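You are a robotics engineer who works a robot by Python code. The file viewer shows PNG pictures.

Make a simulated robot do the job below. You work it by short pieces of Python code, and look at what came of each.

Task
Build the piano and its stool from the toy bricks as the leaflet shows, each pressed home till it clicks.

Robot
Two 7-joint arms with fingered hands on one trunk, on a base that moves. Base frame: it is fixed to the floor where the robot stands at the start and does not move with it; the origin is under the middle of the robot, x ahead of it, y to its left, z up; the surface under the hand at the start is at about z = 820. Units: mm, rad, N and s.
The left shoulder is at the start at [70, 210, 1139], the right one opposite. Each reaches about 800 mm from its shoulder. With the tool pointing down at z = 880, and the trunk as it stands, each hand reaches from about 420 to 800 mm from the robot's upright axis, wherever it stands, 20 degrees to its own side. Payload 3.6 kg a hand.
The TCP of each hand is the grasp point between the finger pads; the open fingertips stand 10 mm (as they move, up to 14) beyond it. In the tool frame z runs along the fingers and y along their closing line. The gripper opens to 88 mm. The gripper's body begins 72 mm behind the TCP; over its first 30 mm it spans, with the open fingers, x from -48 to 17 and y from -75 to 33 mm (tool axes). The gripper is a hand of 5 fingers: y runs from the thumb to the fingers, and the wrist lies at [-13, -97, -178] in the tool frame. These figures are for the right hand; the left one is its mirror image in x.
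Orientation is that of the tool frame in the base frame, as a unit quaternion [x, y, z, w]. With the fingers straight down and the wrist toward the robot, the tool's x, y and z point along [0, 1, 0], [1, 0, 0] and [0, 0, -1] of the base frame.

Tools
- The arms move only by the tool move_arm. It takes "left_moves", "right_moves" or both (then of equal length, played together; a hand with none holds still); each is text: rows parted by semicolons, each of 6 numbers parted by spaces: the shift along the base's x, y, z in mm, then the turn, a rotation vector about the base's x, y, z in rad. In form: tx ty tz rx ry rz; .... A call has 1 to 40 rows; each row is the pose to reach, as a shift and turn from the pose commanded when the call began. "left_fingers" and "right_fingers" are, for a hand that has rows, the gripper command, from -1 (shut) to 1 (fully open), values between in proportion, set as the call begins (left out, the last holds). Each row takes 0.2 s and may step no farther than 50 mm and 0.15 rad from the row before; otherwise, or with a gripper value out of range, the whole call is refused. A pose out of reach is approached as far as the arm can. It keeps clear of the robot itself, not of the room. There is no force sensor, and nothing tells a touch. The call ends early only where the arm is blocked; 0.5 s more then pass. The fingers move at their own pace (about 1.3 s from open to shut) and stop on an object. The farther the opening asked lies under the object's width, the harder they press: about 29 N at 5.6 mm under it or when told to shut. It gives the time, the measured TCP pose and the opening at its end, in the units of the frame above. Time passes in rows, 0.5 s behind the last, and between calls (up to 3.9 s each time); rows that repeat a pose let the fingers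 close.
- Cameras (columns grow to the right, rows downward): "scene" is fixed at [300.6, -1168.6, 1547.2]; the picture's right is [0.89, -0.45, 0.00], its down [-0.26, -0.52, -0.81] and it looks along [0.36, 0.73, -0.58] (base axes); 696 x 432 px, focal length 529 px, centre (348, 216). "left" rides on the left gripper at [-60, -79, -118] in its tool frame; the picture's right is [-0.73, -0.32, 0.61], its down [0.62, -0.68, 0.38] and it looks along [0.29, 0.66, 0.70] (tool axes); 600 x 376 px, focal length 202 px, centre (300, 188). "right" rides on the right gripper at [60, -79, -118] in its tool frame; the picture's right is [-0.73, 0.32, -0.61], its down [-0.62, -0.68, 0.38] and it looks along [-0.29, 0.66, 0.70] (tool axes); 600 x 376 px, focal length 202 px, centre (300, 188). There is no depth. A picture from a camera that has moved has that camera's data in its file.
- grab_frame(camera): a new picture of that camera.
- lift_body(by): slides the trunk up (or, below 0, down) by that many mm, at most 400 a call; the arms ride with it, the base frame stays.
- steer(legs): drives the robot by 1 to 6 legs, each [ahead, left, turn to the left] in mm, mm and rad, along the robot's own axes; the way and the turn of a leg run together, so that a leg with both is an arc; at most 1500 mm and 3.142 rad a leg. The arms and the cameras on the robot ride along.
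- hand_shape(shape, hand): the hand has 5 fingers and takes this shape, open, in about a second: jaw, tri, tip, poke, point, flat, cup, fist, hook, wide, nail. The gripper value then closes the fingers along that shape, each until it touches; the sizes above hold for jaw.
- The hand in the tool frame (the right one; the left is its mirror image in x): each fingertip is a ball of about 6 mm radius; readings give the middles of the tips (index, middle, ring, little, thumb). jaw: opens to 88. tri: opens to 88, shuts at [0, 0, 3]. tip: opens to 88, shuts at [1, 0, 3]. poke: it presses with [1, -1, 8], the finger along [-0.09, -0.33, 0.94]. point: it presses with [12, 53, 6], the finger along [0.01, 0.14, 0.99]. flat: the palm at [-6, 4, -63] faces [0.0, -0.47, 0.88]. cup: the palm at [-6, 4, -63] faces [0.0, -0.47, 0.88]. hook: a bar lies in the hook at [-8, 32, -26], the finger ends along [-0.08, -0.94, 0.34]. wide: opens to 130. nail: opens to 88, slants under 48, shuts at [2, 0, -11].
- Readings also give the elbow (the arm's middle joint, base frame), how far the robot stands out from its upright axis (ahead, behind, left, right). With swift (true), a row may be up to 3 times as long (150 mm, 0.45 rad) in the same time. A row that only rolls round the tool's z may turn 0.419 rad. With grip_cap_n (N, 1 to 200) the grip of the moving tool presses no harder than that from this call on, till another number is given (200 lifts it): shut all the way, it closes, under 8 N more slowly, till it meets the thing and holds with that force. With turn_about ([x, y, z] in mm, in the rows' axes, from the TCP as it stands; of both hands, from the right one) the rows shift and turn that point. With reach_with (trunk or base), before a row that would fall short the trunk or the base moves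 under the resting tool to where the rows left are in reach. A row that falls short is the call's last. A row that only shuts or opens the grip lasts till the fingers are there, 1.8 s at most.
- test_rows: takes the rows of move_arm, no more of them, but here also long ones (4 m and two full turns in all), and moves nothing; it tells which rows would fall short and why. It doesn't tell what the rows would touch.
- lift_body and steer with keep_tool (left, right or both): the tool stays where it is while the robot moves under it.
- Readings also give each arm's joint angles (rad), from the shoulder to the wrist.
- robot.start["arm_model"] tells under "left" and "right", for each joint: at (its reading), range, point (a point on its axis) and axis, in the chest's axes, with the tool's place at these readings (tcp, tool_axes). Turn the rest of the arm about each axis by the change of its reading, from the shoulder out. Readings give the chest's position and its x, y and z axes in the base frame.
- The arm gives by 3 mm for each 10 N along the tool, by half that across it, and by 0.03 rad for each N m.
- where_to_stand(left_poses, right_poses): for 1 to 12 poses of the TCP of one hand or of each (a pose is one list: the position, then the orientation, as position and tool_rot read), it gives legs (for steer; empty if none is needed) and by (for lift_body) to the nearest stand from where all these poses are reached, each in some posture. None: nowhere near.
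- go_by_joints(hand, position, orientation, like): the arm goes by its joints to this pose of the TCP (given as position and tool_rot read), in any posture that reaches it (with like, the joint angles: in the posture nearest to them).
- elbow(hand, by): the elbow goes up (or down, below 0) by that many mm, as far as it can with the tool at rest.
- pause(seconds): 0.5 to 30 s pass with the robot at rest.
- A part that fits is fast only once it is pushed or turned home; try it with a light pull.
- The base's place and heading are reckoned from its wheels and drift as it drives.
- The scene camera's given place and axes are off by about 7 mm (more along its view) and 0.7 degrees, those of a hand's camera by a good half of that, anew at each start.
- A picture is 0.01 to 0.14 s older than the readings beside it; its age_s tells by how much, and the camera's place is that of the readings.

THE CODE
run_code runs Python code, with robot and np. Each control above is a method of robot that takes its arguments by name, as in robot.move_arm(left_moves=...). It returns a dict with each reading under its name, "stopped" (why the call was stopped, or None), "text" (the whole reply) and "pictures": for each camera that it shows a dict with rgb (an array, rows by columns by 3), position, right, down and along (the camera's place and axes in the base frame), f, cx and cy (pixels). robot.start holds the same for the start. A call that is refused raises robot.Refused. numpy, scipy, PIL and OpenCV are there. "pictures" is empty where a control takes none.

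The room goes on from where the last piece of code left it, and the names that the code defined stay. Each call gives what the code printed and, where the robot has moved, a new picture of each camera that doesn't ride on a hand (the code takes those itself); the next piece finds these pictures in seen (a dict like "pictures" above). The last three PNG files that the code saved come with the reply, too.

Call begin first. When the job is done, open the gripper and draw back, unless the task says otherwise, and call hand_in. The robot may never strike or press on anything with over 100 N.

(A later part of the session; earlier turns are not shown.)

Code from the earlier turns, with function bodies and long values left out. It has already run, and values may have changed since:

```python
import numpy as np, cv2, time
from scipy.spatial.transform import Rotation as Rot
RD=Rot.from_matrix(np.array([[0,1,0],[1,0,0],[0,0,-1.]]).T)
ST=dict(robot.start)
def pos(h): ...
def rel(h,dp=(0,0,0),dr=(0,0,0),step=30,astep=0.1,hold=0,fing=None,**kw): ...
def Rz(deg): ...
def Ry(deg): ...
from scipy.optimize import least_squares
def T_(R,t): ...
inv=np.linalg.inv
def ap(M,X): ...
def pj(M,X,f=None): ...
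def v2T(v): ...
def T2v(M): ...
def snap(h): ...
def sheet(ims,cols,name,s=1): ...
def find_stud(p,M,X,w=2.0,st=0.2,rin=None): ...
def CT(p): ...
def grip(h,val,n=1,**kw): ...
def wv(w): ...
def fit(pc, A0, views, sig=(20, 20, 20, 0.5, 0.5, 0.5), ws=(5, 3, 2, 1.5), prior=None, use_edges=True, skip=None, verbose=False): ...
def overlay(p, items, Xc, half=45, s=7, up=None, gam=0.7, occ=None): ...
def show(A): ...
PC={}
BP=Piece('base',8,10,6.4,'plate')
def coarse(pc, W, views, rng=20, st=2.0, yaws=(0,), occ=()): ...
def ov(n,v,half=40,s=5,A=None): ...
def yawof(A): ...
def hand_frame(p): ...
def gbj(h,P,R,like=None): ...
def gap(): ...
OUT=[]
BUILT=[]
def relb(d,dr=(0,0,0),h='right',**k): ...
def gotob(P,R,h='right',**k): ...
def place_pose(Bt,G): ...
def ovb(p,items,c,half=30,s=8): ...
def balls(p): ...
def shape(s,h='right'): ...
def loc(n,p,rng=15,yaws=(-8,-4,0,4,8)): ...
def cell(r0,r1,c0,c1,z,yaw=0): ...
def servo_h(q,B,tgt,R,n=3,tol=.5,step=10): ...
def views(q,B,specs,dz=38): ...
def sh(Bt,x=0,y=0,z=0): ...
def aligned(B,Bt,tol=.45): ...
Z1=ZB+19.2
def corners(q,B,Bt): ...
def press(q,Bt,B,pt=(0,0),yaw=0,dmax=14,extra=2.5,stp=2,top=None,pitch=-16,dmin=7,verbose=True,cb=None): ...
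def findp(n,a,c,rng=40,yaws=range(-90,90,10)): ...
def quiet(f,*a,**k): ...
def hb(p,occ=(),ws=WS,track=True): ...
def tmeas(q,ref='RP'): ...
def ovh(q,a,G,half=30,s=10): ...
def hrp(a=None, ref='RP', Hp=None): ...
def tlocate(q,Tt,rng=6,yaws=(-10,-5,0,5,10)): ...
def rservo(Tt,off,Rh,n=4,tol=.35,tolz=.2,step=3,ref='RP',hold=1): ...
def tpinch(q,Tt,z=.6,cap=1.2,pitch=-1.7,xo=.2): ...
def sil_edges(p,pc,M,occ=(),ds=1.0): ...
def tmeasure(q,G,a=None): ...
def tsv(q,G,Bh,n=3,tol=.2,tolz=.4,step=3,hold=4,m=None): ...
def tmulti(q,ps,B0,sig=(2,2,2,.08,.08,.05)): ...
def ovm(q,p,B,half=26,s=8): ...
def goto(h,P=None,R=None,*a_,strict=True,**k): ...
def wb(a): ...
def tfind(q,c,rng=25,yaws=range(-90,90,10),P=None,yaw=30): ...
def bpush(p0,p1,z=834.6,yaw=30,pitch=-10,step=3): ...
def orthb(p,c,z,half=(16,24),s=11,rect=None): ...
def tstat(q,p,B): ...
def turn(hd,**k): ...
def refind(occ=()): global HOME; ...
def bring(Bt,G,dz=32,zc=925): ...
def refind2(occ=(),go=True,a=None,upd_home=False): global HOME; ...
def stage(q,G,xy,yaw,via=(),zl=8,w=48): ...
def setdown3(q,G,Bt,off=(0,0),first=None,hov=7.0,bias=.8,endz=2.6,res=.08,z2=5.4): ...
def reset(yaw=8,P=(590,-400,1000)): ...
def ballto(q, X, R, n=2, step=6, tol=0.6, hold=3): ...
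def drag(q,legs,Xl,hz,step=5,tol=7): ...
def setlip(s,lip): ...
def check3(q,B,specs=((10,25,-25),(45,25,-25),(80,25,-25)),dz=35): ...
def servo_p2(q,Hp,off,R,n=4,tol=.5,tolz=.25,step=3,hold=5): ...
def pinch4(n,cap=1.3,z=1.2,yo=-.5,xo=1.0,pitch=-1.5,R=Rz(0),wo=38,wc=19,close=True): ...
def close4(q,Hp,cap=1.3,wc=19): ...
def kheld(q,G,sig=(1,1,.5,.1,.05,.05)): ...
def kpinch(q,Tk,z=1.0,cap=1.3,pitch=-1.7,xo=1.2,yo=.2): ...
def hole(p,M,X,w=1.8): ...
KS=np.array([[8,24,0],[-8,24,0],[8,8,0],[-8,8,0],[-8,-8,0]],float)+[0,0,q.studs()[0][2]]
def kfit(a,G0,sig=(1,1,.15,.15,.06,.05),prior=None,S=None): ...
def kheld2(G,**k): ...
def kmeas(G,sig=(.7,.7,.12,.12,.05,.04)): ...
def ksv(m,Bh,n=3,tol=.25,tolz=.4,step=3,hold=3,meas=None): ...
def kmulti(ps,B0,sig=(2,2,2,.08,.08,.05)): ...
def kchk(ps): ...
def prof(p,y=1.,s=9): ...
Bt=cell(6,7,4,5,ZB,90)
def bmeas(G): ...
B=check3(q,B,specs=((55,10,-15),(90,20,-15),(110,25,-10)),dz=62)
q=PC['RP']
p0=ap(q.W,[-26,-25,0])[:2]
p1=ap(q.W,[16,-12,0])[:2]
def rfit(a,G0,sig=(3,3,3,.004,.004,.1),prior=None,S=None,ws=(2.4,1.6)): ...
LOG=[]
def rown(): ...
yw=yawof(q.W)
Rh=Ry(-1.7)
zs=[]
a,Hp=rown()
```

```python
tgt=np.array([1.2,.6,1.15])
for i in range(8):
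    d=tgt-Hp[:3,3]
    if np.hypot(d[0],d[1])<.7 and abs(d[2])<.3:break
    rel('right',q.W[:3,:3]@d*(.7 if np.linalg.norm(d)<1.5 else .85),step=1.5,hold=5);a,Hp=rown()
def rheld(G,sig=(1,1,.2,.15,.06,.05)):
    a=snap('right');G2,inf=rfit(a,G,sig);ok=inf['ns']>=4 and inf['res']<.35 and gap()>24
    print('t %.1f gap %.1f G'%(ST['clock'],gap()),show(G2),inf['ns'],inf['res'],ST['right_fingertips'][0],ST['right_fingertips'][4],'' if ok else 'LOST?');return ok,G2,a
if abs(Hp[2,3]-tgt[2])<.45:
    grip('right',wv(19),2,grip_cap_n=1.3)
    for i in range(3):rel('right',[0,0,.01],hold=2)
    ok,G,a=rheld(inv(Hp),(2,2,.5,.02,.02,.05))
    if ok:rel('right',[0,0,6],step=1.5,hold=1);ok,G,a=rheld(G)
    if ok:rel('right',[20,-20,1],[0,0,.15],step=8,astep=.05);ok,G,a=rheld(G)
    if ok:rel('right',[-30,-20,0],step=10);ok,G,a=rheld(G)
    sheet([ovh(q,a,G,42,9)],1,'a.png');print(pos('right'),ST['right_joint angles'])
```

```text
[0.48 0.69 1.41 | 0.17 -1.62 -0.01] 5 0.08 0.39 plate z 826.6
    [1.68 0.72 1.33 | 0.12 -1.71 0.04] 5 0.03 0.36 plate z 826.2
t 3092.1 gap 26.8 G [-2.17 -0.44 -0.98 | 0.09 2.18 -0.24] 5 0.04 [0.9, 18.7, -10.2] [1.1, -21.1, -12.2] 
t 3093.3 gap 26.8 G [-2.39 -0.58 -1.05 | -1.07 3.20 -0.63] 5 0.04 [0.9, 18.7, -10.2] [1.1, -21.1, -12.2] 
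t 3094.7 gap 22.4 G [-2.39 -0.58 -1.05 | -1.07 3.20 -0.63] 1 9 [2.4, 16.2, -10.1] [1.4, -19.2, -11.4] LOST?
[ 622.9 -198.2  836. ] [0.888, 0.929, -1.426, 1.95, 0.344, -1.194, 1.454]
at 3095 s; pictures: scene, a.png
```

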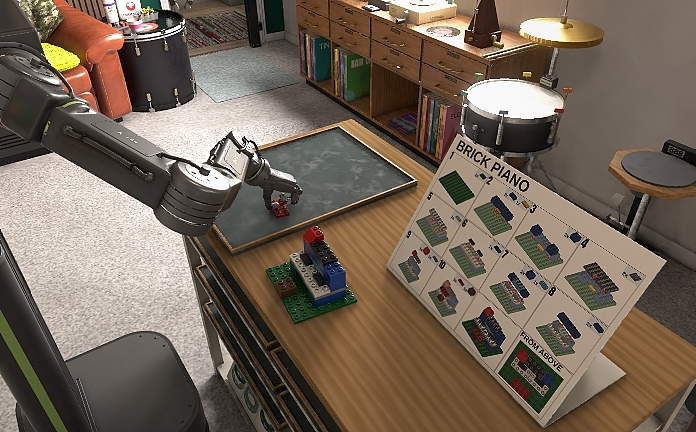

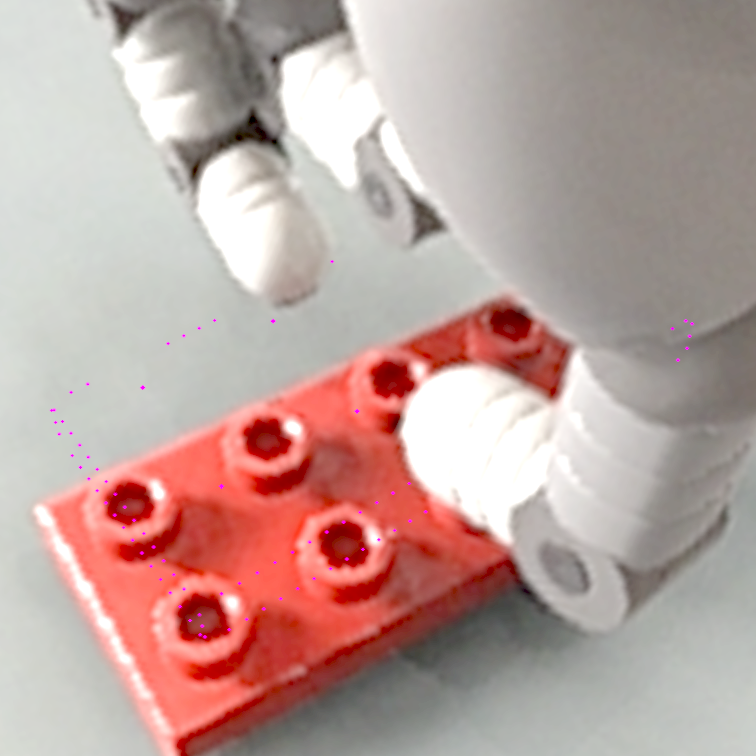

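```python
def rtry(z=1.6,cap=1.3,c=None,yo=.2,pitch=-1.3):
    global a
    P=pos('right');c=P[:2] if c is None else c
    goto('right',np.r_[P[:2],852],step=8,fing=wv(38));goto('right',[c[0]+22,c[1]-30,858],step=15,hold=2);a=snap('right');quiet(findp,'RP',a,c,26,np.arange(-24,25,8)+yawof(q.W));print('found',show(q.W))
    goto('right',np.r_[q.W[:2,3],845],Rz(yawof(q.W))*Ry(pitch)*RD,step=10,astep=.1,hold=3);q.W[2,3]=827
    a,Hp=rown();rel('right',q.W[:3,:3]@(np.array([1.2,yo,z+3])-Hp[:3,3]),step=4,hold=4);a,Hp=rown();tgt=np.array([1.2,yo,z])
    for i in range(9):
        d=tgt-Hp[:3,3]
        if np.hypot(d[0],d[1])<.7 and abs(d[2])<.25:break
        dr=(Ry(pitch)*Rot.from_matrix(Hp[:3,:3]).inv()).as_rotvec()
        rel('right',q.W[:3,:3]@d*(.7 if np.linalg.norm(d)<1.5 else .85),q.W[:3,:3]@dr if np.linalg.norm(dr)>.012 else (0,0,0),step=1.5,hold=5);a,Hp=rown()
    if abs(Hp[2,3]-z)>.4:print('height off');return False,None
    grip('right',wv(19),2,grip_cap_n=cap)
    for i in range(3):rel('right',[0,0,.01],hold=2)
    ok,G,a=rheld(inv(Hp),(2,2,.5,.02,.02,.05))
    if ok:rel('right',[0,0,5],step=1.5,hold=1);ok,G,a=rheld(G)
    for d in ([20,-10,0],[-25,-10,0],[10,20,1]):
        if ok:rel('right',d,step=8);ok,G,a=rheld(G)
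    return ok,G
ok,G=rtry(1.65,c=(615,-196));print(ok,pos('right'),ST['right_joint angles'])
if G is not None:sheet([ovh(q,a,G,42,9)],1,'a.png')
```

```text
found [612.88 -190.61 826.28 | -0.02 0.09 -6.30]
    [-0.24 -0.47 16.64 | 0.01 -0.94 -0.04] 5 0.08 0.48 plate z 825.8
    [1.69 -0.41 5.11 | 0.04 -0.92 0.02] 5 0.05 0.39 plate z 826.3
    [1.25 0.23 1.98 | 0.15 -0.92 0.15] 5 0.08 0.38 plate z 827.4
    [1.04 -0.06 1.10 | 0.03 -1.10 0.05] 5 0.06 0.39 plate z 827.0
    [1.59 0.66 1.97 | 0.08 -1.01 0.18] 5 0.05 0.38 plate z 826.6
    [0.74 0.37 1.93 | 0.05 -0.93 -0.01] 5 0.06 0.39 plate z 826.1
    [0.86 0.34 1.78 | 0.01 -0.89 0.08] 5 0.06 0.38 plate z 826.2
t 3110.7 gap 27.2 G [-2.57 -0.71 -1.64 | -0.01 1.56 1.67] 5 0.08 [1.0, 18.6, -11.0] [0.7, -21.6, -12.2] 
t 3111.8 gap 27.2 G [-2.92 -0.71 -1.64 | -0.86 2.65 1.35] 5 0.03 [1.0, 18.6, -11.0] [0.7, -21.6, -12.2] 
t 3112.9 gap 27.2 G [-3.01 -0.77 -1.65 | -1.21 2.83 1.40] 5 0.04 [1.0, 18.6, -11.0] [0.7, -21.6, -12.2] 
t 3114.3 gap 27.2 G [-3.04 -0.84 -1.66 | -1.78 2.90 1.06] 5 0.08 [1.0, 18.6, -11.0] [0.7, -21.6, -12.2] 
t 3115.4 gap 27.2 G [-2.94 -0.86 -1.70 | -1.98 2.60 1.15] 5 0.09 [1.0, 18.6, -11.0] [0.7, -21.6, -12.2] 
True [ 618.8 -188.6  834.7] [0.887, 0.894, -1.422, 1.95, 0.347, -1.264, 1.51]
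at 3115 s; pictures: scene, a.png
```

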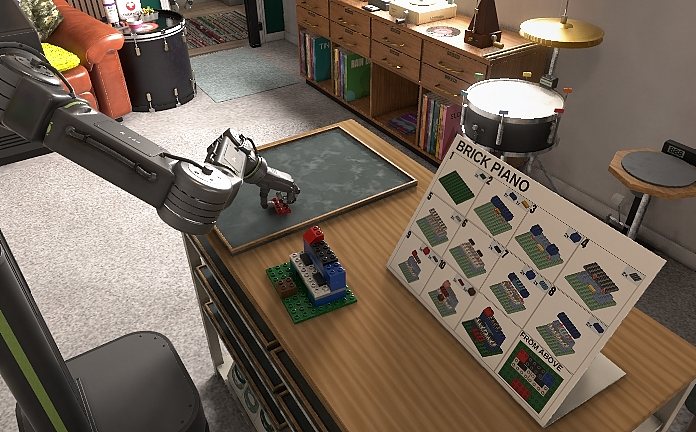

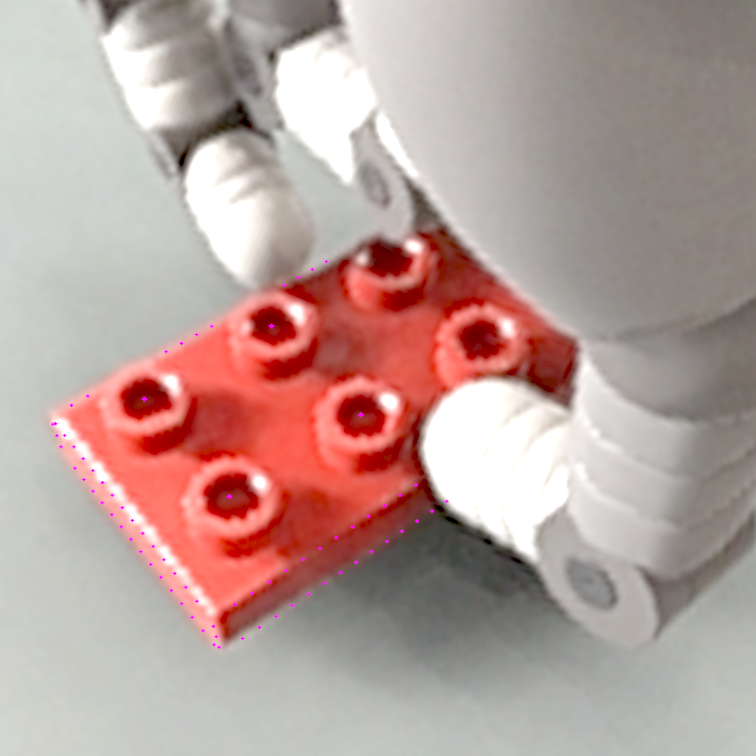

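```python
Bt=cell(6,7,3,6,Z1,0)
P,R=place_pose(sh(Bt,-4,0,19),G);Rw=Rot.from_matrix(BP.W[:3,:3])*R*RD;Pw=ap(BP.W,P);t=goto('right',Pw,Rw,test=True);print(Pw,t[:200])
if t.startswith('every'):
    for Pv in [[570,-225,838],[552,-245,849],[528,-345,856],[524,-385,866],Pw]:
        if not ok:break
        goto('right',Pv,Rw,step=9,astep=.05);ok,G,a=rheld(G)
    if ok:
        rel('right',[0,0,.01],hold=2);ok,G,a=rheld(G);H=hb(a,occ=[(q,inv(CT(a))@hand_frame(a)@G)]);print(show(H@G),a['inf'],a['bw'],ST['right_joint angles'])
        sheet([ovb(a,[(b,b.B,(255,255,0)) for b in BUILT]+[(q,H@G,(255,0,255))],np.array([-30,10,30.]),70,6)],1,'b.png')
```

```text
[ 527.959 -452.406  865.06 ] every row is in reach
right fingertips at the last pose, as now bent (base frame): [[546.0, -454.0, 876.0], [523.0, -463.0, 905.0], [520.0, -477.0, 912.0], [518.0, -486.0, 916.0], [506.0, -453.0, 876.
t 3117.4 gap 27.2 G [-2.81 -1.12 -1.74 | -3.64 2.17 1.16] 5 0.06 [1.0, 18.6, -11.0] [0.7, -21.6, -12.2] 
t 3118.8 gap 27.2 G [-2.98 -0.95 -1.75 | -3.46 2.69 1.65] 5 0.03 [1.0, 18.6, -11.0] [0.7, -21.6, -12.2] 
t 3121.7 gap 27.2 G [-3.13 -0.97 -1.73 | -4.23 3.10 1.38] 5 0.12 [1.0, 18.6, -11.0] [0.7, -21.6, -12.2] 
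t 3123.3 gap 22.8 G [-3.13 -0.97 -1.73 | -4.23 3.10 1.38] 0 9 [1.4, 15.7, -10.2] [1.4, -20.1, -12.2] LOST?
at 3123 s; pictures: scene
```

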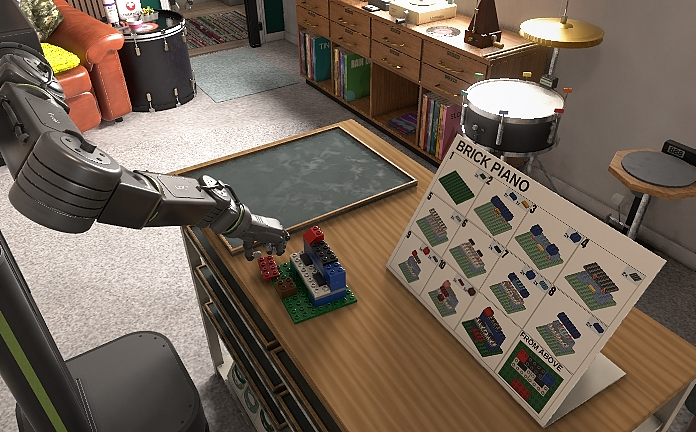

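```python
rel('right',[0,0,25],step=10,fing=wv(38));vs=[]
for P,yw in [([545,-405,895],10),([535,-385,895],60)]:
    goto('right',P,Rz(yw)*RD,step=20,astep=.12,hold=1);a=snap('right');hb(a);vs.append(a);print(a['bw'],a['inf'])
sheet([overlay(p,[],ap(inv(p['Tb']),[-50,65,10]),65,6) for p in vs],2,'a.png')
```

```text
[ 578.817 -452.512  820.25     0.224] {'ns': 27, 'inl': 0.88}
[ 577.373 -452.713  818.52     0.126] {'ns': 25, 'inl': 0.91}
at 3128 s; pictures: scene, a.png
```

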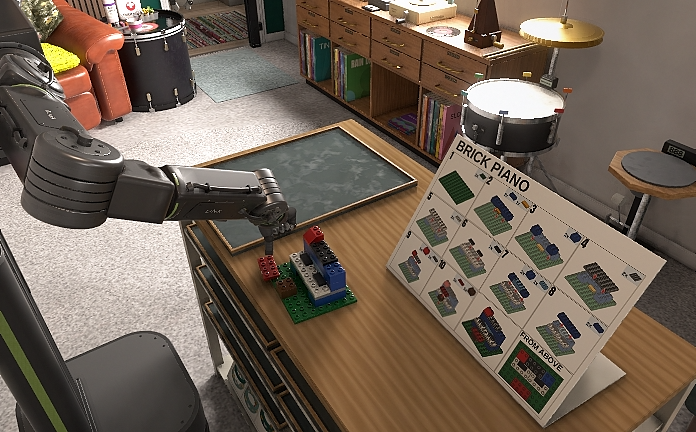

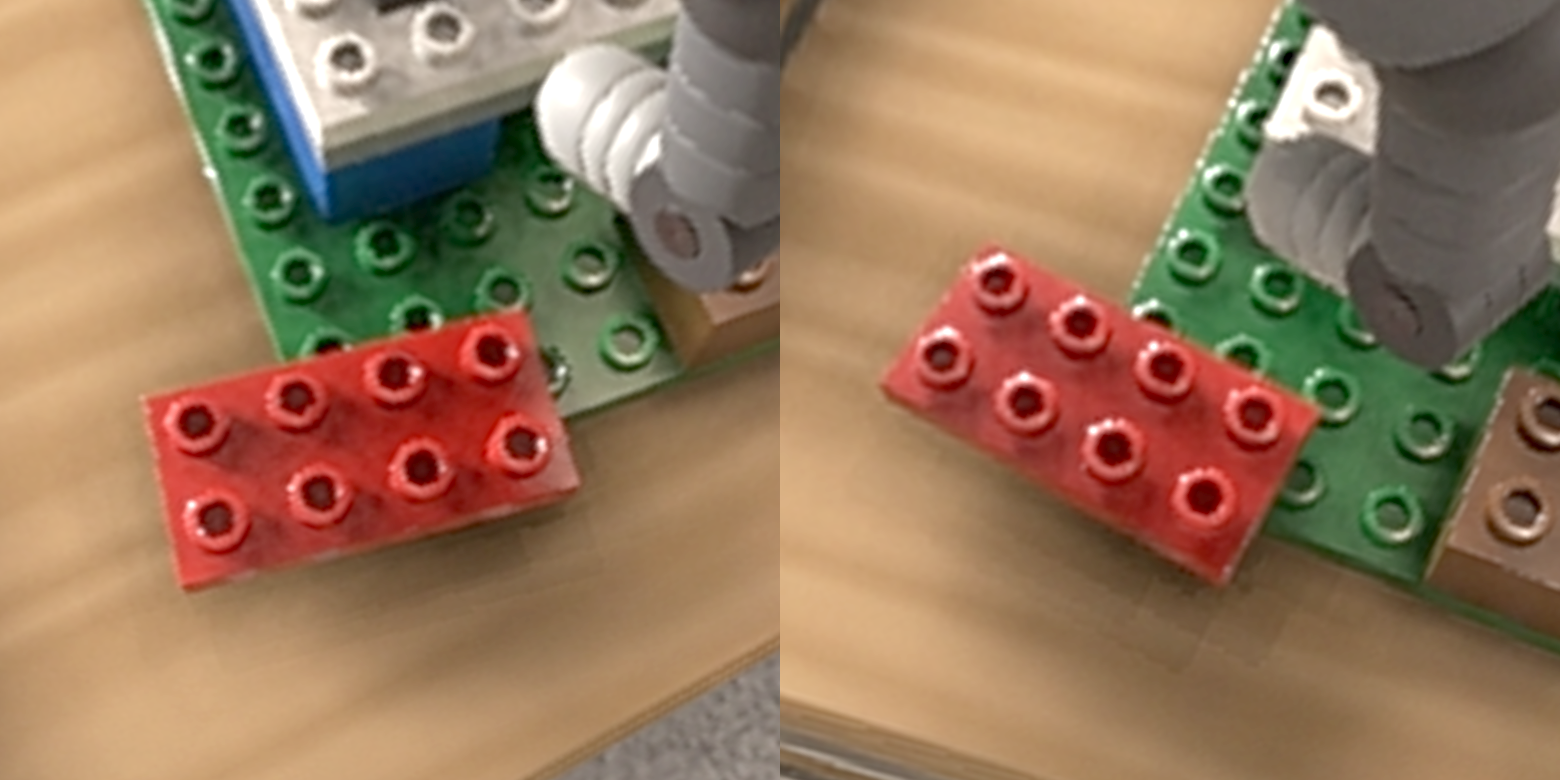

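```python
occ=[(b,b.B) for b in BUILT];best=None
for yw in range(-20,21,5):
    A,sc=coarse(q,T_(Rz(yw),[-62,75,10.7]),[(p,inv(p['Tb'])) for p in vs],16,1.5,(0,))
    if best is None or sc>best[1]:best=(A,sc)
print(show(best[0]),best[1])
B,inf=fit(q,best[0],[(x,inv(x['Tb']),occ) for x in vs],sig=(5,5,5,.2,.2,.1),ws=(5,4,3,2,1.5));print(show(B),inf)
B,inf=fit(q,B,[(x,inv(x['Tb']),occ) for x in vs],sig=(5,5,5,.2,.2,.1),ws=(2,1.5),use_edges=False);print(show(B),inf)
print(ap(B,[[sx*16,sy*32,0] for sx in(1,-1) for sy in (1,-1)]).round(1))
sheet([ovm(q,p,B,50,7) for p in vs],2,'a.png')
```

```text
[-58.50 74.00 10.70 | 0.00 0.00 -5.00] 0.7435238553350225
[-58.35 73.62 9.87 | -1.04 -0.93 -6.69] {'ne': 343, 'ns': 16, 'inl': 0.9, 'sd': array([0.067, 0.053, 0.148, 0.277, 0.285, 0.106]), 'cost': np.float64(74.83850218176453)}
[-58.52 73.86 10.08 | 0.12 -0.57 -6.44] {'ne': 0, 'ns': 16, 'inl': 0.97, 'sd': array([0.143, 0.087, 0.165, 0.442, 0.632, 0.163]), 'cost': np.float64(3.790349450756137)}
[[-39.  103.9  10.3]
 [-46.2  40.3  10.2]
 [-70.8 107.5  10. ]
 [-78.   43.9   9.9]]
at 3128 s; pictures: a.png
```

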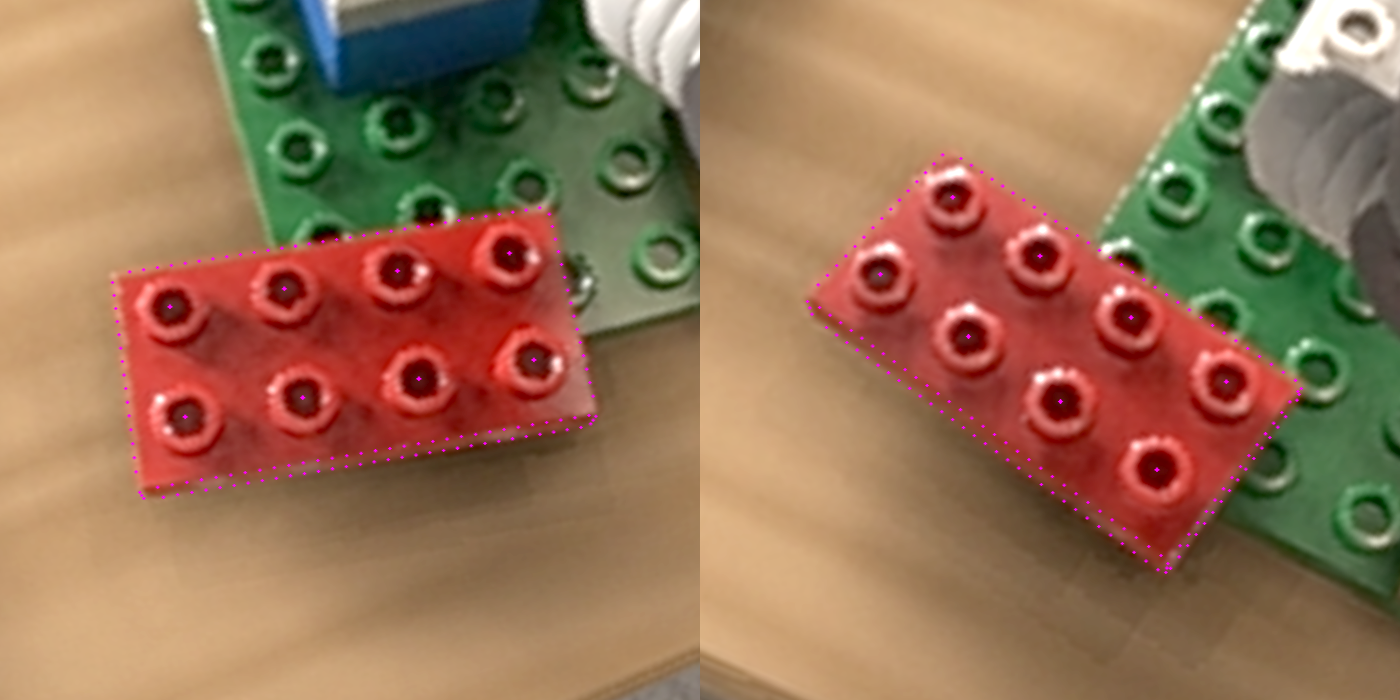

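```python
B0=T_(Rz(-6.5),[-58.5,73.85,10.4])
gotob([-65,75,95],Rz(83.5),step=15,astep=.12)
shape('tri');grip('right',wv(60),3,grip_cap_n=3.5);print(gap(),ST['right_fingertips'])
grip('right',wv(73),3);print(gap(),ST['right_fingertips'],ST['right_joint angles'])
Hn=B0@T_(Rz(90),[-4.5,.5,5.0]);R=Rot.from_matrix(Hn[:3,:3])
gotob(Hn[:3,3]+[0,0,30],R,step=12,hold=2);p,H=servo_h(q,B0,Hn[:3,3]+[0,0,22],R,n=2,step=5);print(show(H),p['inf'],[b.round(1) for b in balls(p)])
sheet([ovb(p,[(b,b.B,(255,255,0)) for b in BUILT]+[(q,B0,(255,0,255))],np.array([-50,55,15.]),70,6)],1,'b.png')
```

```text
58.4 [[6.6, 35.8, 2.8], [-7.5, 36.7, 3.4], [-21.7, -6.1, -47.0], [-29.5, -6.8, -52.2], [-0.5, -35.6, 3.3]]
71.9 [[7.8, 42.2, 3.3], [-6.8, 43.8, 2.5], [-21.7, -6.1, -47.0], [-29.5, -6.8, -52.2], [-0.5, -42.7, 3.9]] [0.717, 1.602, -1.145, 1.854, 2.182, -0.922, -1.414]
re-found base {'ns': 10, 'inl': 0.97} shift 2.8
re-found base {'ns': 10, 'inl': 0.97} shift 1.0
[-62.76 74.49 37.18 | 0.49 0.14 83.53] {'ns': 10, 'inl': 0.97} [array([-65.8, 117.3,  33.8]), array([-67.1,  32. ,  33.4])]
at 3137 s; pictures: scene, b.png
```

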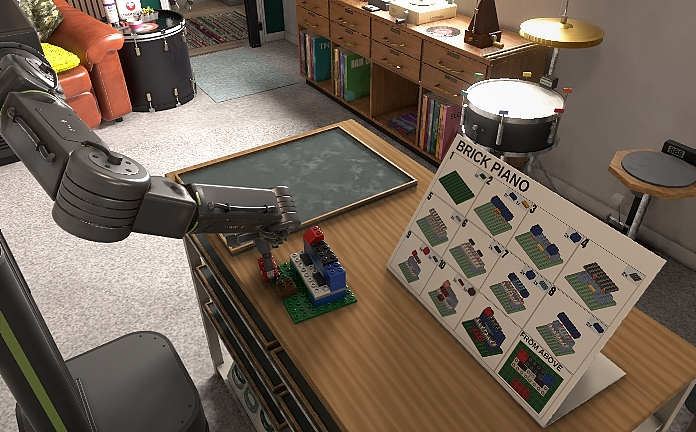

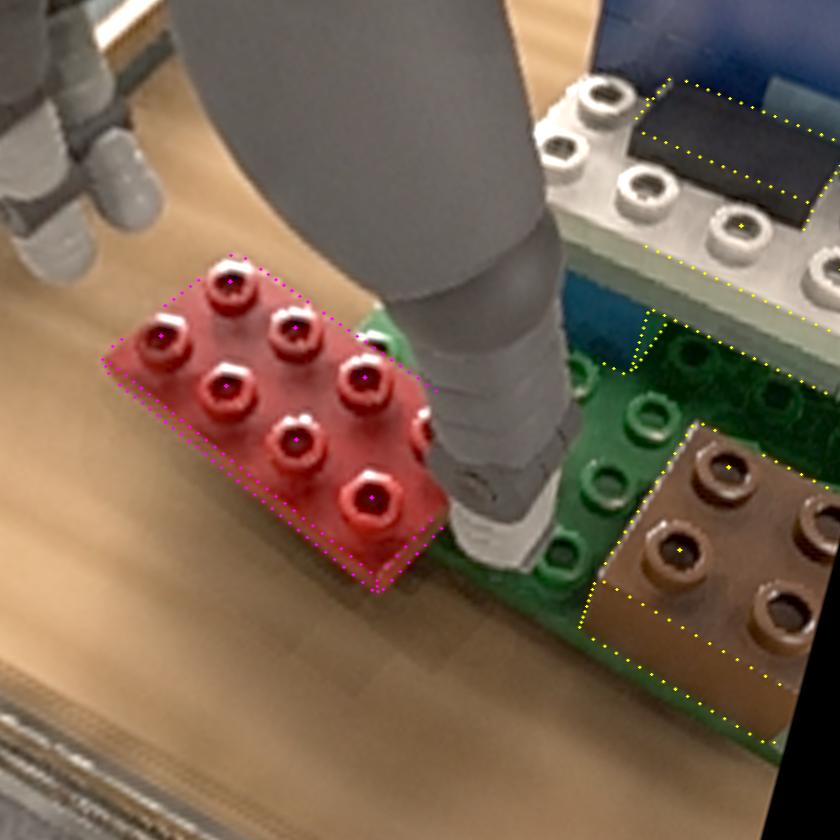

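```python
S7=np.array([[x,y,10.7] for x in(-8,8) for y in(-24,-8,8,24) if not(x==8 and y==-24)],float)
def rm(G,sig=(3,3,3,.01,.01,.1),S=None):
    a=snap('right');G2,inf=rfit(a,G,sig,S=S7 if S is None else S,ws=(3.5,2.4,1.6));return a,G2,inf
G=inv(H)@B0
for z,stp in [(14,4),(8.5,2),(5.8,1.5),(5.8,1.5),(5.8,1.5)]:
    a,G,inf=rm(G);Hp=inv(G);print(show(Hp),inf['ns'],inf['res']);d=np.array([-4.8,.3,z])-Hp[:3,3]
    if z<6 and np.linalg.norm(d[:2])<.7 and abs(d[2])<.45:break
    d*=(.75 if np.linalg.norm(d)<1.5 else 1);rel('right',(hand_frame(a)@G)[:3,:3]@d,step=stp,hold=3);Hp[:3,3]+=d;G=inv(Hp)
a,G,inf=rm(G);print(show(inv(G)),inf);H=quiet(hb,a,occ=[(q,inv(CT(a))@hand_frame(a)@G)]);print(show(H@G),a['inf'],[b.round(1) for b in balls(a)])
sheet([ovh(q,a,G,50,8)],1,'a.png')
```

```text
[-4.24 0.19 27.06 | 0.68 0.28 89.96] 7 0.07
[-5.17 -0.49 14.30 | 0.92 0.33 90.09] 7 0.07
[-5.17 0.42 9.32 | 0.86 0.58 89.90] 7 0.1
[-4.55 -0.15 6.19 | 0.86 0.81 89.83] 6 0.08
[-4.65 -0.31 6.40 | 0.86 0.95 89.79] {'ns': 6, 'res': 0.08, 'sd': array([0.33, 0.48, 0.62, 0.41, 0.43, 0.2 ])}
[-57.58 74.97 8.60 | 0.64 -0.33 -6.28] {'ns': 8, 'inl': 0.97} [array([-65.3, 117.9,  11.5]), array([-66.7,  32.6,  11.3])]
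at 3141 s; pictures: scene, a.png
```

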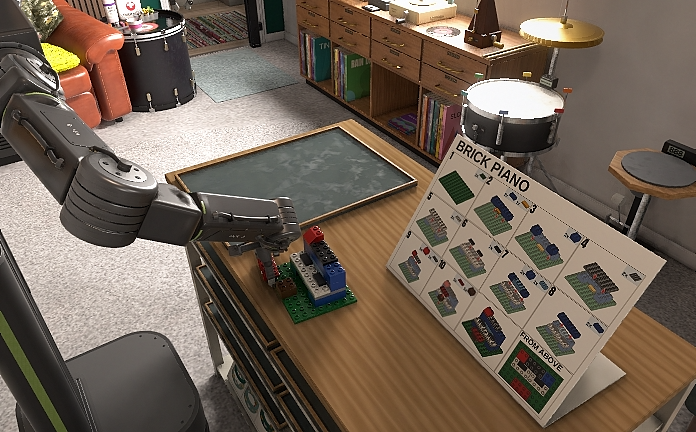

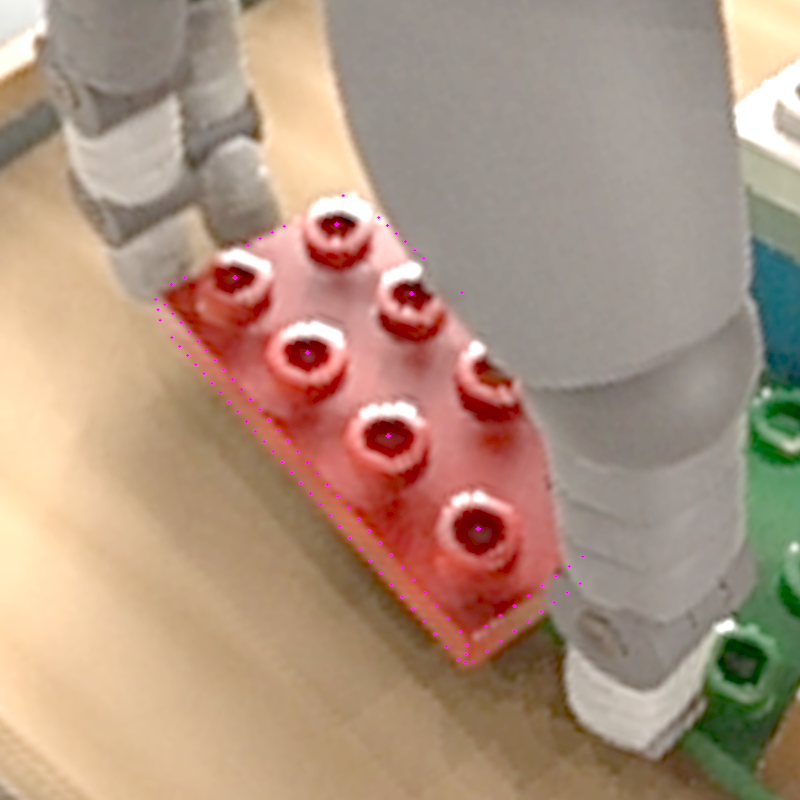

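```python
S6=np.array([[-8,-24,10.7],[-8,-8,10.7],[-8,8,10.7],[-8,24,10.7],[8,24,10.7],[8,8,10.7]])
G0=G.copy();ims=[]
grip('right',-1,3,grip_cap_n=3.5);rel('right',[0,0,.01],hold=3)
def rst(G,tag,sig=(2,2,.7,.06,.06,.06)):
    a,G,inf=rm(G,sig,S6);t=np.array(ST['right_fingertips']);print(tag,'t %.1f gap %.1f G'%(ST['clock'],gap()),show(G),inf['ns'],inf['res'],t[[0,1,4]].round(1).tolist());return a,G,inf
a,G,inf=rst(G,'shut');ims.append(ovh(q,a,G,50,6))
if inf['ns']>=5 and gap()>54:
    rel('right',[0,0,4],step=1.3,hold=2);a,G,inf=rst(G,'up4');ims.append(ovh(q,a,G,50,6))
    rel('right',[0,0,.01],hold=10);a,G,inf=rst(G,'wait');ims.append(ovh(q,a,G,50,6))
sheet(ims,3,'a.png')
```

```text
shut t 3143.3 gap 57.8 G [-1.96 -4.81 -6.24 | 1.11 0.12 -88.52] 6 0.06 [[8.3, 33.2, 3.2], [-6.4, 34.7, 3.1], [-0.1, -37.6, 3.1]]
up4 t 3144.9 gap 59.6 G [-1.72 -4.65 -6.05 | 0.49 0.97 -89.11] 6 0.09 [[7.2, 34.2, 2.9], [-7.4, 34.8, 4.5], [0.7, -38.4, 2.4]]
wait t 3147.1 gap 59.0 G [-1.80 -5.07 -6.08 | 0.48 1.78 -88.35] 6 0.09 [[6.6, 33.9, 2.9], [-7.4, 34.8, 4.5], [0.5, -38.1, 2.1]]
at 3147 s; pictures: scene, a.png
```

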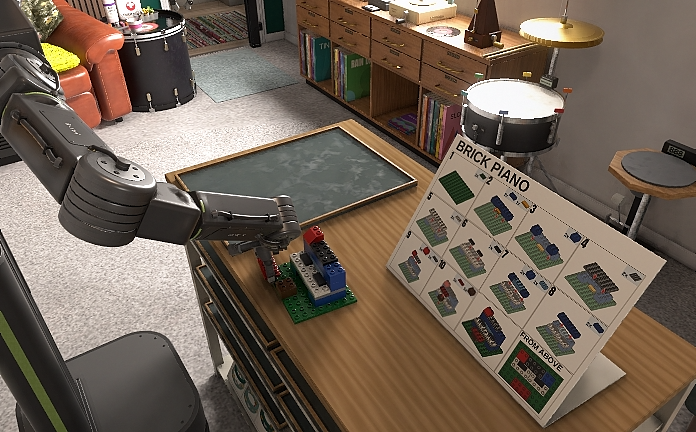

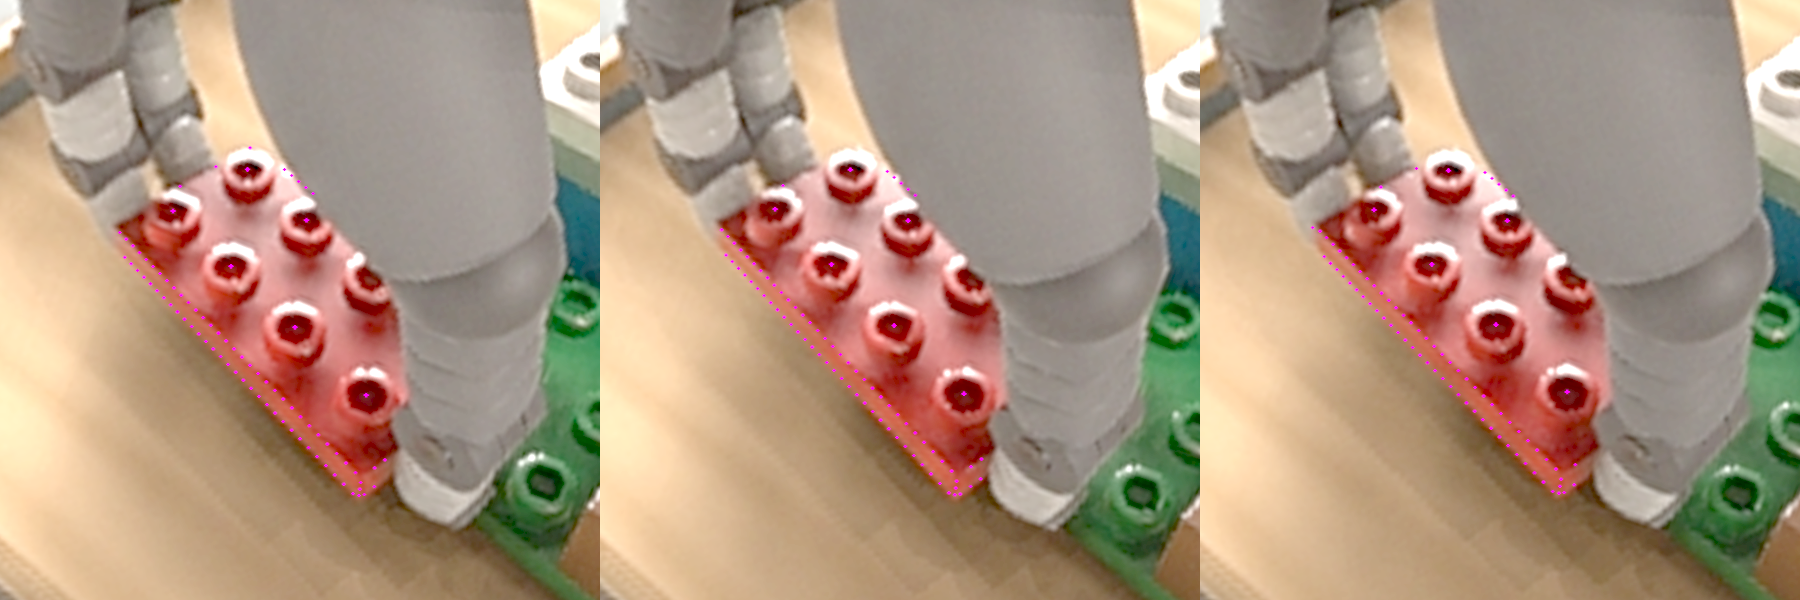

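```python
def rmeas(G,sig=(.5,.7,.25,.04,.05,.04)):
    a=snap('right');G2,inf=rfit(a,G,sig,S=S6);H=quiet(hb,a,occ=[(q,inv(CT(a))@hand_frame(a)@G2)]);B=H@G2
    print('t %.1f gap %.1f G'%(ST['clock'],gap()),show(G2),inf['ns'],inf['res'],' B',show(B),a['inf']['ns'],a['inf']['inl'],a['bw'].round(1));return a,G2,H,B
relb([3,0,28],step=7);a,G,inf=rst(G,'up',(.5,.7,.3,.05,.05,.05))
if inf['ns']>=5 and gap()>54:
    P,R=place_pose(sh(Bt,z=16),G);gotob(P,R,step=10,astep=.05,hold=2);m=rmeas(G);print(ST['right_joint angles'])
    m=ksv(m,sh(Bt,z=9),n=2,tol=.5,tolz=1,meas=rmeas)
    sheet([ovb(m[0],[(b,b.B,(255,255,0)) for b in BUILT]+[(q,m[3],(255,0,255))],np.array([-35,-15,25.]),75,6)],1,'b.png')
```

```text
up t 3148.6 gap 59.0 G [-2.10 -4.42 -6.18 | -0.97 11.47 -89.03] 6 0.11 [[6.6, 33.9, 2.9], [-7.4, 34.8, 4.5], [0.5, -38.1, 2.1]]
t 3150.7 gap 59.0 G [-2.16 -4.29 -6.11 | -0.84 12.25 -89.06] 6 0.17  B [-46.17 0.91 42.56 | -0.13 0.61 0.30] 26 0.89 [ 578.4 -453.   819.5    0.2]
[0.59, 1.602, -1.194, 1.606, 2.447, -0.866, -2.03]
t 3152.0 gap 59.0 G [-2.18 -4.25 -6.04 | -0.88 12.23 -89.08] 6 0.09  B [-48.72 0.62 34.30 | -0.09 0.14 0.30] 21 0.9 [ 578.2 -454.   819.4    0.1]
t 3152.9 gap 59.0 G [-2.21 -4.23 -5.99 | -0.87 12.22 -89.07] 6 0.1  B [-47.73 0.14 34.59 | 0.00 0.18 -0.21] 21 0.9 [ 577.1 -453.4  819.     0.1]
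at 3153 s; pictures: scene, b.png
```

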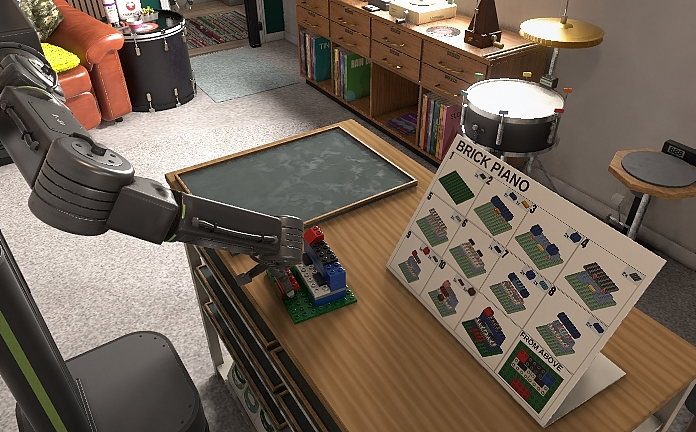

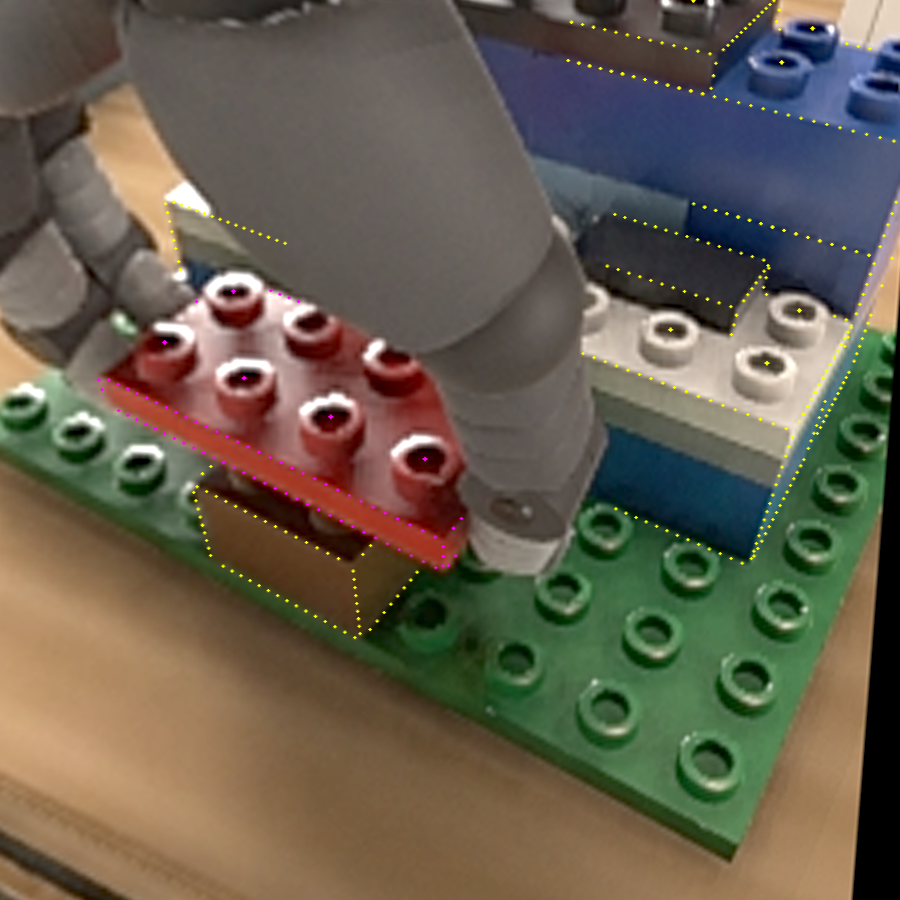

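```python
m=ksv(m,sh(Bt,z=5.6),n=4,tol=.3,tolz=.6,step=1.5,hold=3,meas=rmeas)
for i in range(4):
    B=m[3];dz=B[2,3]-Bt[2,3]
    if dz<3.7 or gap()<54:break
    e=Bt[:3,3]-B[:3,3];k=.6 if dz>4.6 else 0
    relb([e[0]*k,e[1]*k,-min(1.0,dz-3.2)],step=1,hold=2);m=rmeas(m[1])
grip('right',wv(74),3);m=rmeas(m[1],(1,1,1,.1,.1,.05));relb([0,0,12],step=4);relb([0,0,35],step=10)
ps=views(q,sh(Bt,z=3.3),[(90,25,-20),(55,15,-20),(115,25,-15)],dz=62);occ=[(b,b.B) for b in BUILT]
B,inf=fit(q,sh(Bt,z=3.6),[(x,inv(x['Tb']),occ) for x in ps],sig=(2,2,3,.1,.1,.1),ws=(4,3,2,1.5),use_edges=False);print(show(B),corners(q,B,Bt),inf['ns'],inf['inl'],aligned(B,Bt))
sheet([ovm(q,p,B,45,6) for p in ps],3,'a.png')
```

```text
t 3154.2 gap 59.0 G [-2.25 -4.24 -5.96 | -0.93 12.17 -89.12] 6 0.06  B [-47.92 -0.47 31.16 | -0.00 0.14 -0.28] 21 0.9 [ 577.4 -452.9  819.     0.1]
t 3155.1 gap 59.0 G [-2.28 -4.21 -5.94 | -0.97 12.22 -89.18] 6 0.06  B [-48.71 0.07 31.37 | -0.14 0.18 -0.35] 20 0.89 [ 577.1 -453.5  818.7    0.2]
t 3156.0 gap 59.0 G [-2.33 -4.17 -5.87 | -1.03 12.22 -89.15] 6 0.09  B [-47.61 -0.23 31.84 | 0.19 -0.40 0.21] 21 0.89 [ 577.5 -453.3  819.8    0.1]
t 3156.9 gap 59.0 G [-2.37 -4.12 -5.81 | -0.93 12.34 -89.11] 6 0.07  B [-48.50 0.26 30.88 | -0.19 -0.07 0.30] 20 0.9 [ 577.8 -454.   820.1    0.1]
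t 3157.8 gap 59.0 G [-2.40 -4.13 -5.79 | -1.08 12.18 -89.17] 6 0.14  B [-48.27 0.40 30.08 | -0.35 -0.18 0.13] 20 0.89 [ 577.4 -453.3  819.2    0.2]
t 3158.5 gap 59.0 G [-2.41 -4.13 -5.74 | -1.07 12.07 -89.14] 6 0.05  B [-48.12 0.53 29.22 | -0.40 -0.32 0.16] 20 0.9 [ 577.2 -453.3  820.6    0.2]
t 3160.2 gap 73.1 G [-2.50 -4.71 -6.34 | -0.84 12.17 -89.33] 6 0.09  B [-47.17 0.54 28.50 | -0.21 -0.37 -0.15] 18 0.89 [ 576.9 -453.3  820.8    0.3]
[-48.02 0.21 28.76 | 0.36 -0.06 -0.13] [3.4 3.  3.3 2.9] 24 0.98 True
at 3168 s; pictures: scene, a.png
```

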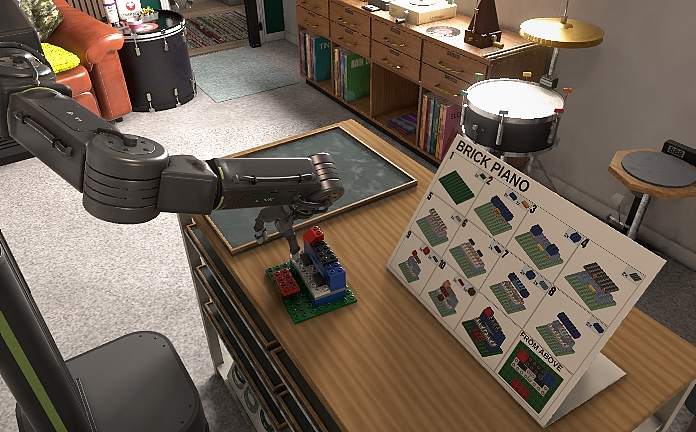

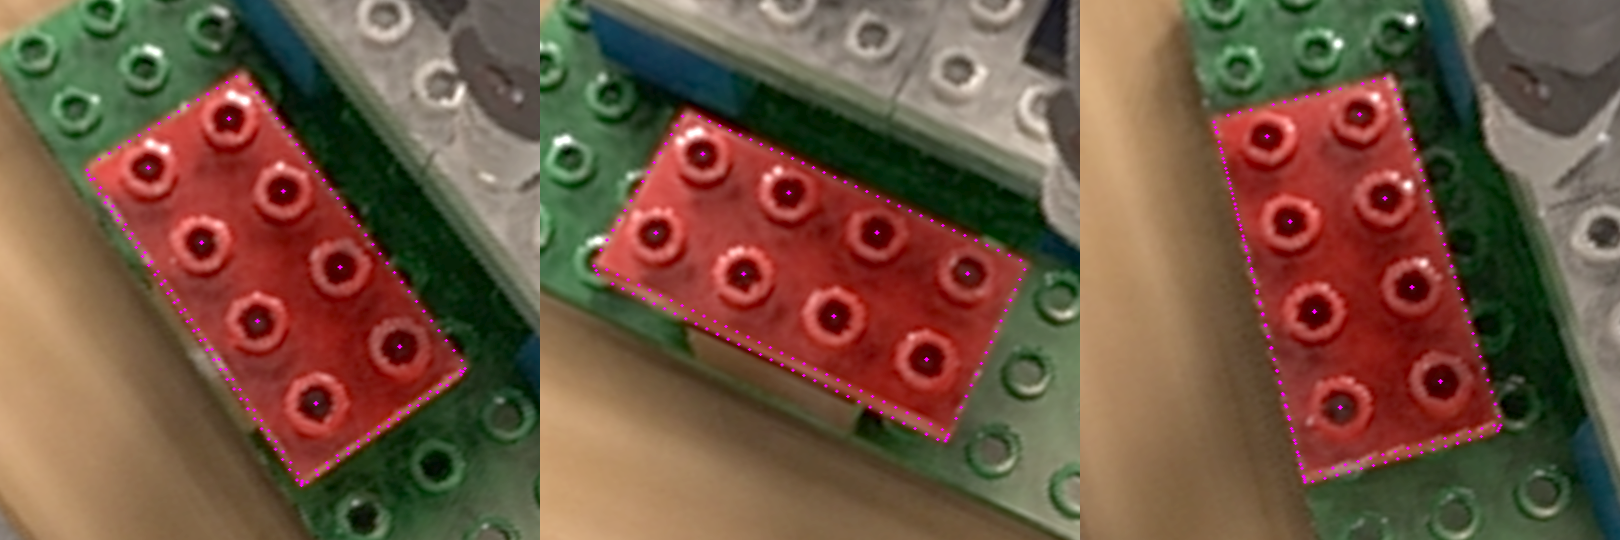

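```python
gotob([-55,0,115],Rz(25),step=20,astep=.14);print(ST['right_joint angles'])
B=press(q,Bt,B,pt=(0,0),yaw=25,dmax=12.5,dmin=11.5,stp=2.5);print(ST['right_joint angles'])
relb([0,0,35],step=10)
ps=views(q,Bt,[(55,15,-20),(90,25,-20),(115,25,-15)],dz=65)
B,inf=fit(q,B,[(x,inv(x['Tb']),occ) for x in ps],sig=(2,2,3,.1,.1,.1),ws=(4,3,2,1.5),use_edges=False);print(show(B),corners(q,B,Bt),inf['ns'],inf['inl'],ps[-1]['bw'])
sheet([ovm(q,p,Bt,45,6) for p in ps],3,'a.png')
```

```text
[1.059, 1.871, -1.531, 2.032, 1.648, -0.473, -0.218]
cmd 6.5 give 0.8 ball [-47.1   0.   40.5] [3.1 4.  3.2 4.1] 3 1.0 
cmd 9.0 give 2.6 ball [-48.    0.7  42.5] [2.3 4.2 2.6 4.4] 3 1.0 
cmd 11.5 give 3.9 ball [-47.    0.7  39.3] [0.5 3.  0.2 2.7] 1 1.0 
cmd 14.0 give 6.4 ball [-46.    0.9  39.8] [-1.   2.7  1.1  4.9] 3 1.0 
cmd 16.5 give 6.5 ball [-47.5   0.6  37.5] [-0.3  0.5 -0.3  0.5] 3 0.83 
cmd 19.0 give 9.2 ball [-48.2   0.9  37.9] [-0.1  0.6 -0.3  0.4] 3 1.0 
cmd 21.5 give 11.8 ball [-47.1   1.4  37. ] [-0.2  0.6 -0.3  0.5] 3 1.0 
max give 11.8 [-0.3 -0.2 -0.1  0. ] 8 plate moved [-5.7 -2.3  0.7  0.5]
[1.646, 1.892, -2.293, 1.906, 2.529, -0.161, -1.332]
[-47.96 0.23 24.99 | 0.30 0.24 -0.21] [-0.5 -0.8 -0.4 -0.7] 24 0.98 [ 573.158 -456.156  819.161    0.874]
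at 3196 s; pictures: scene, a.png
```

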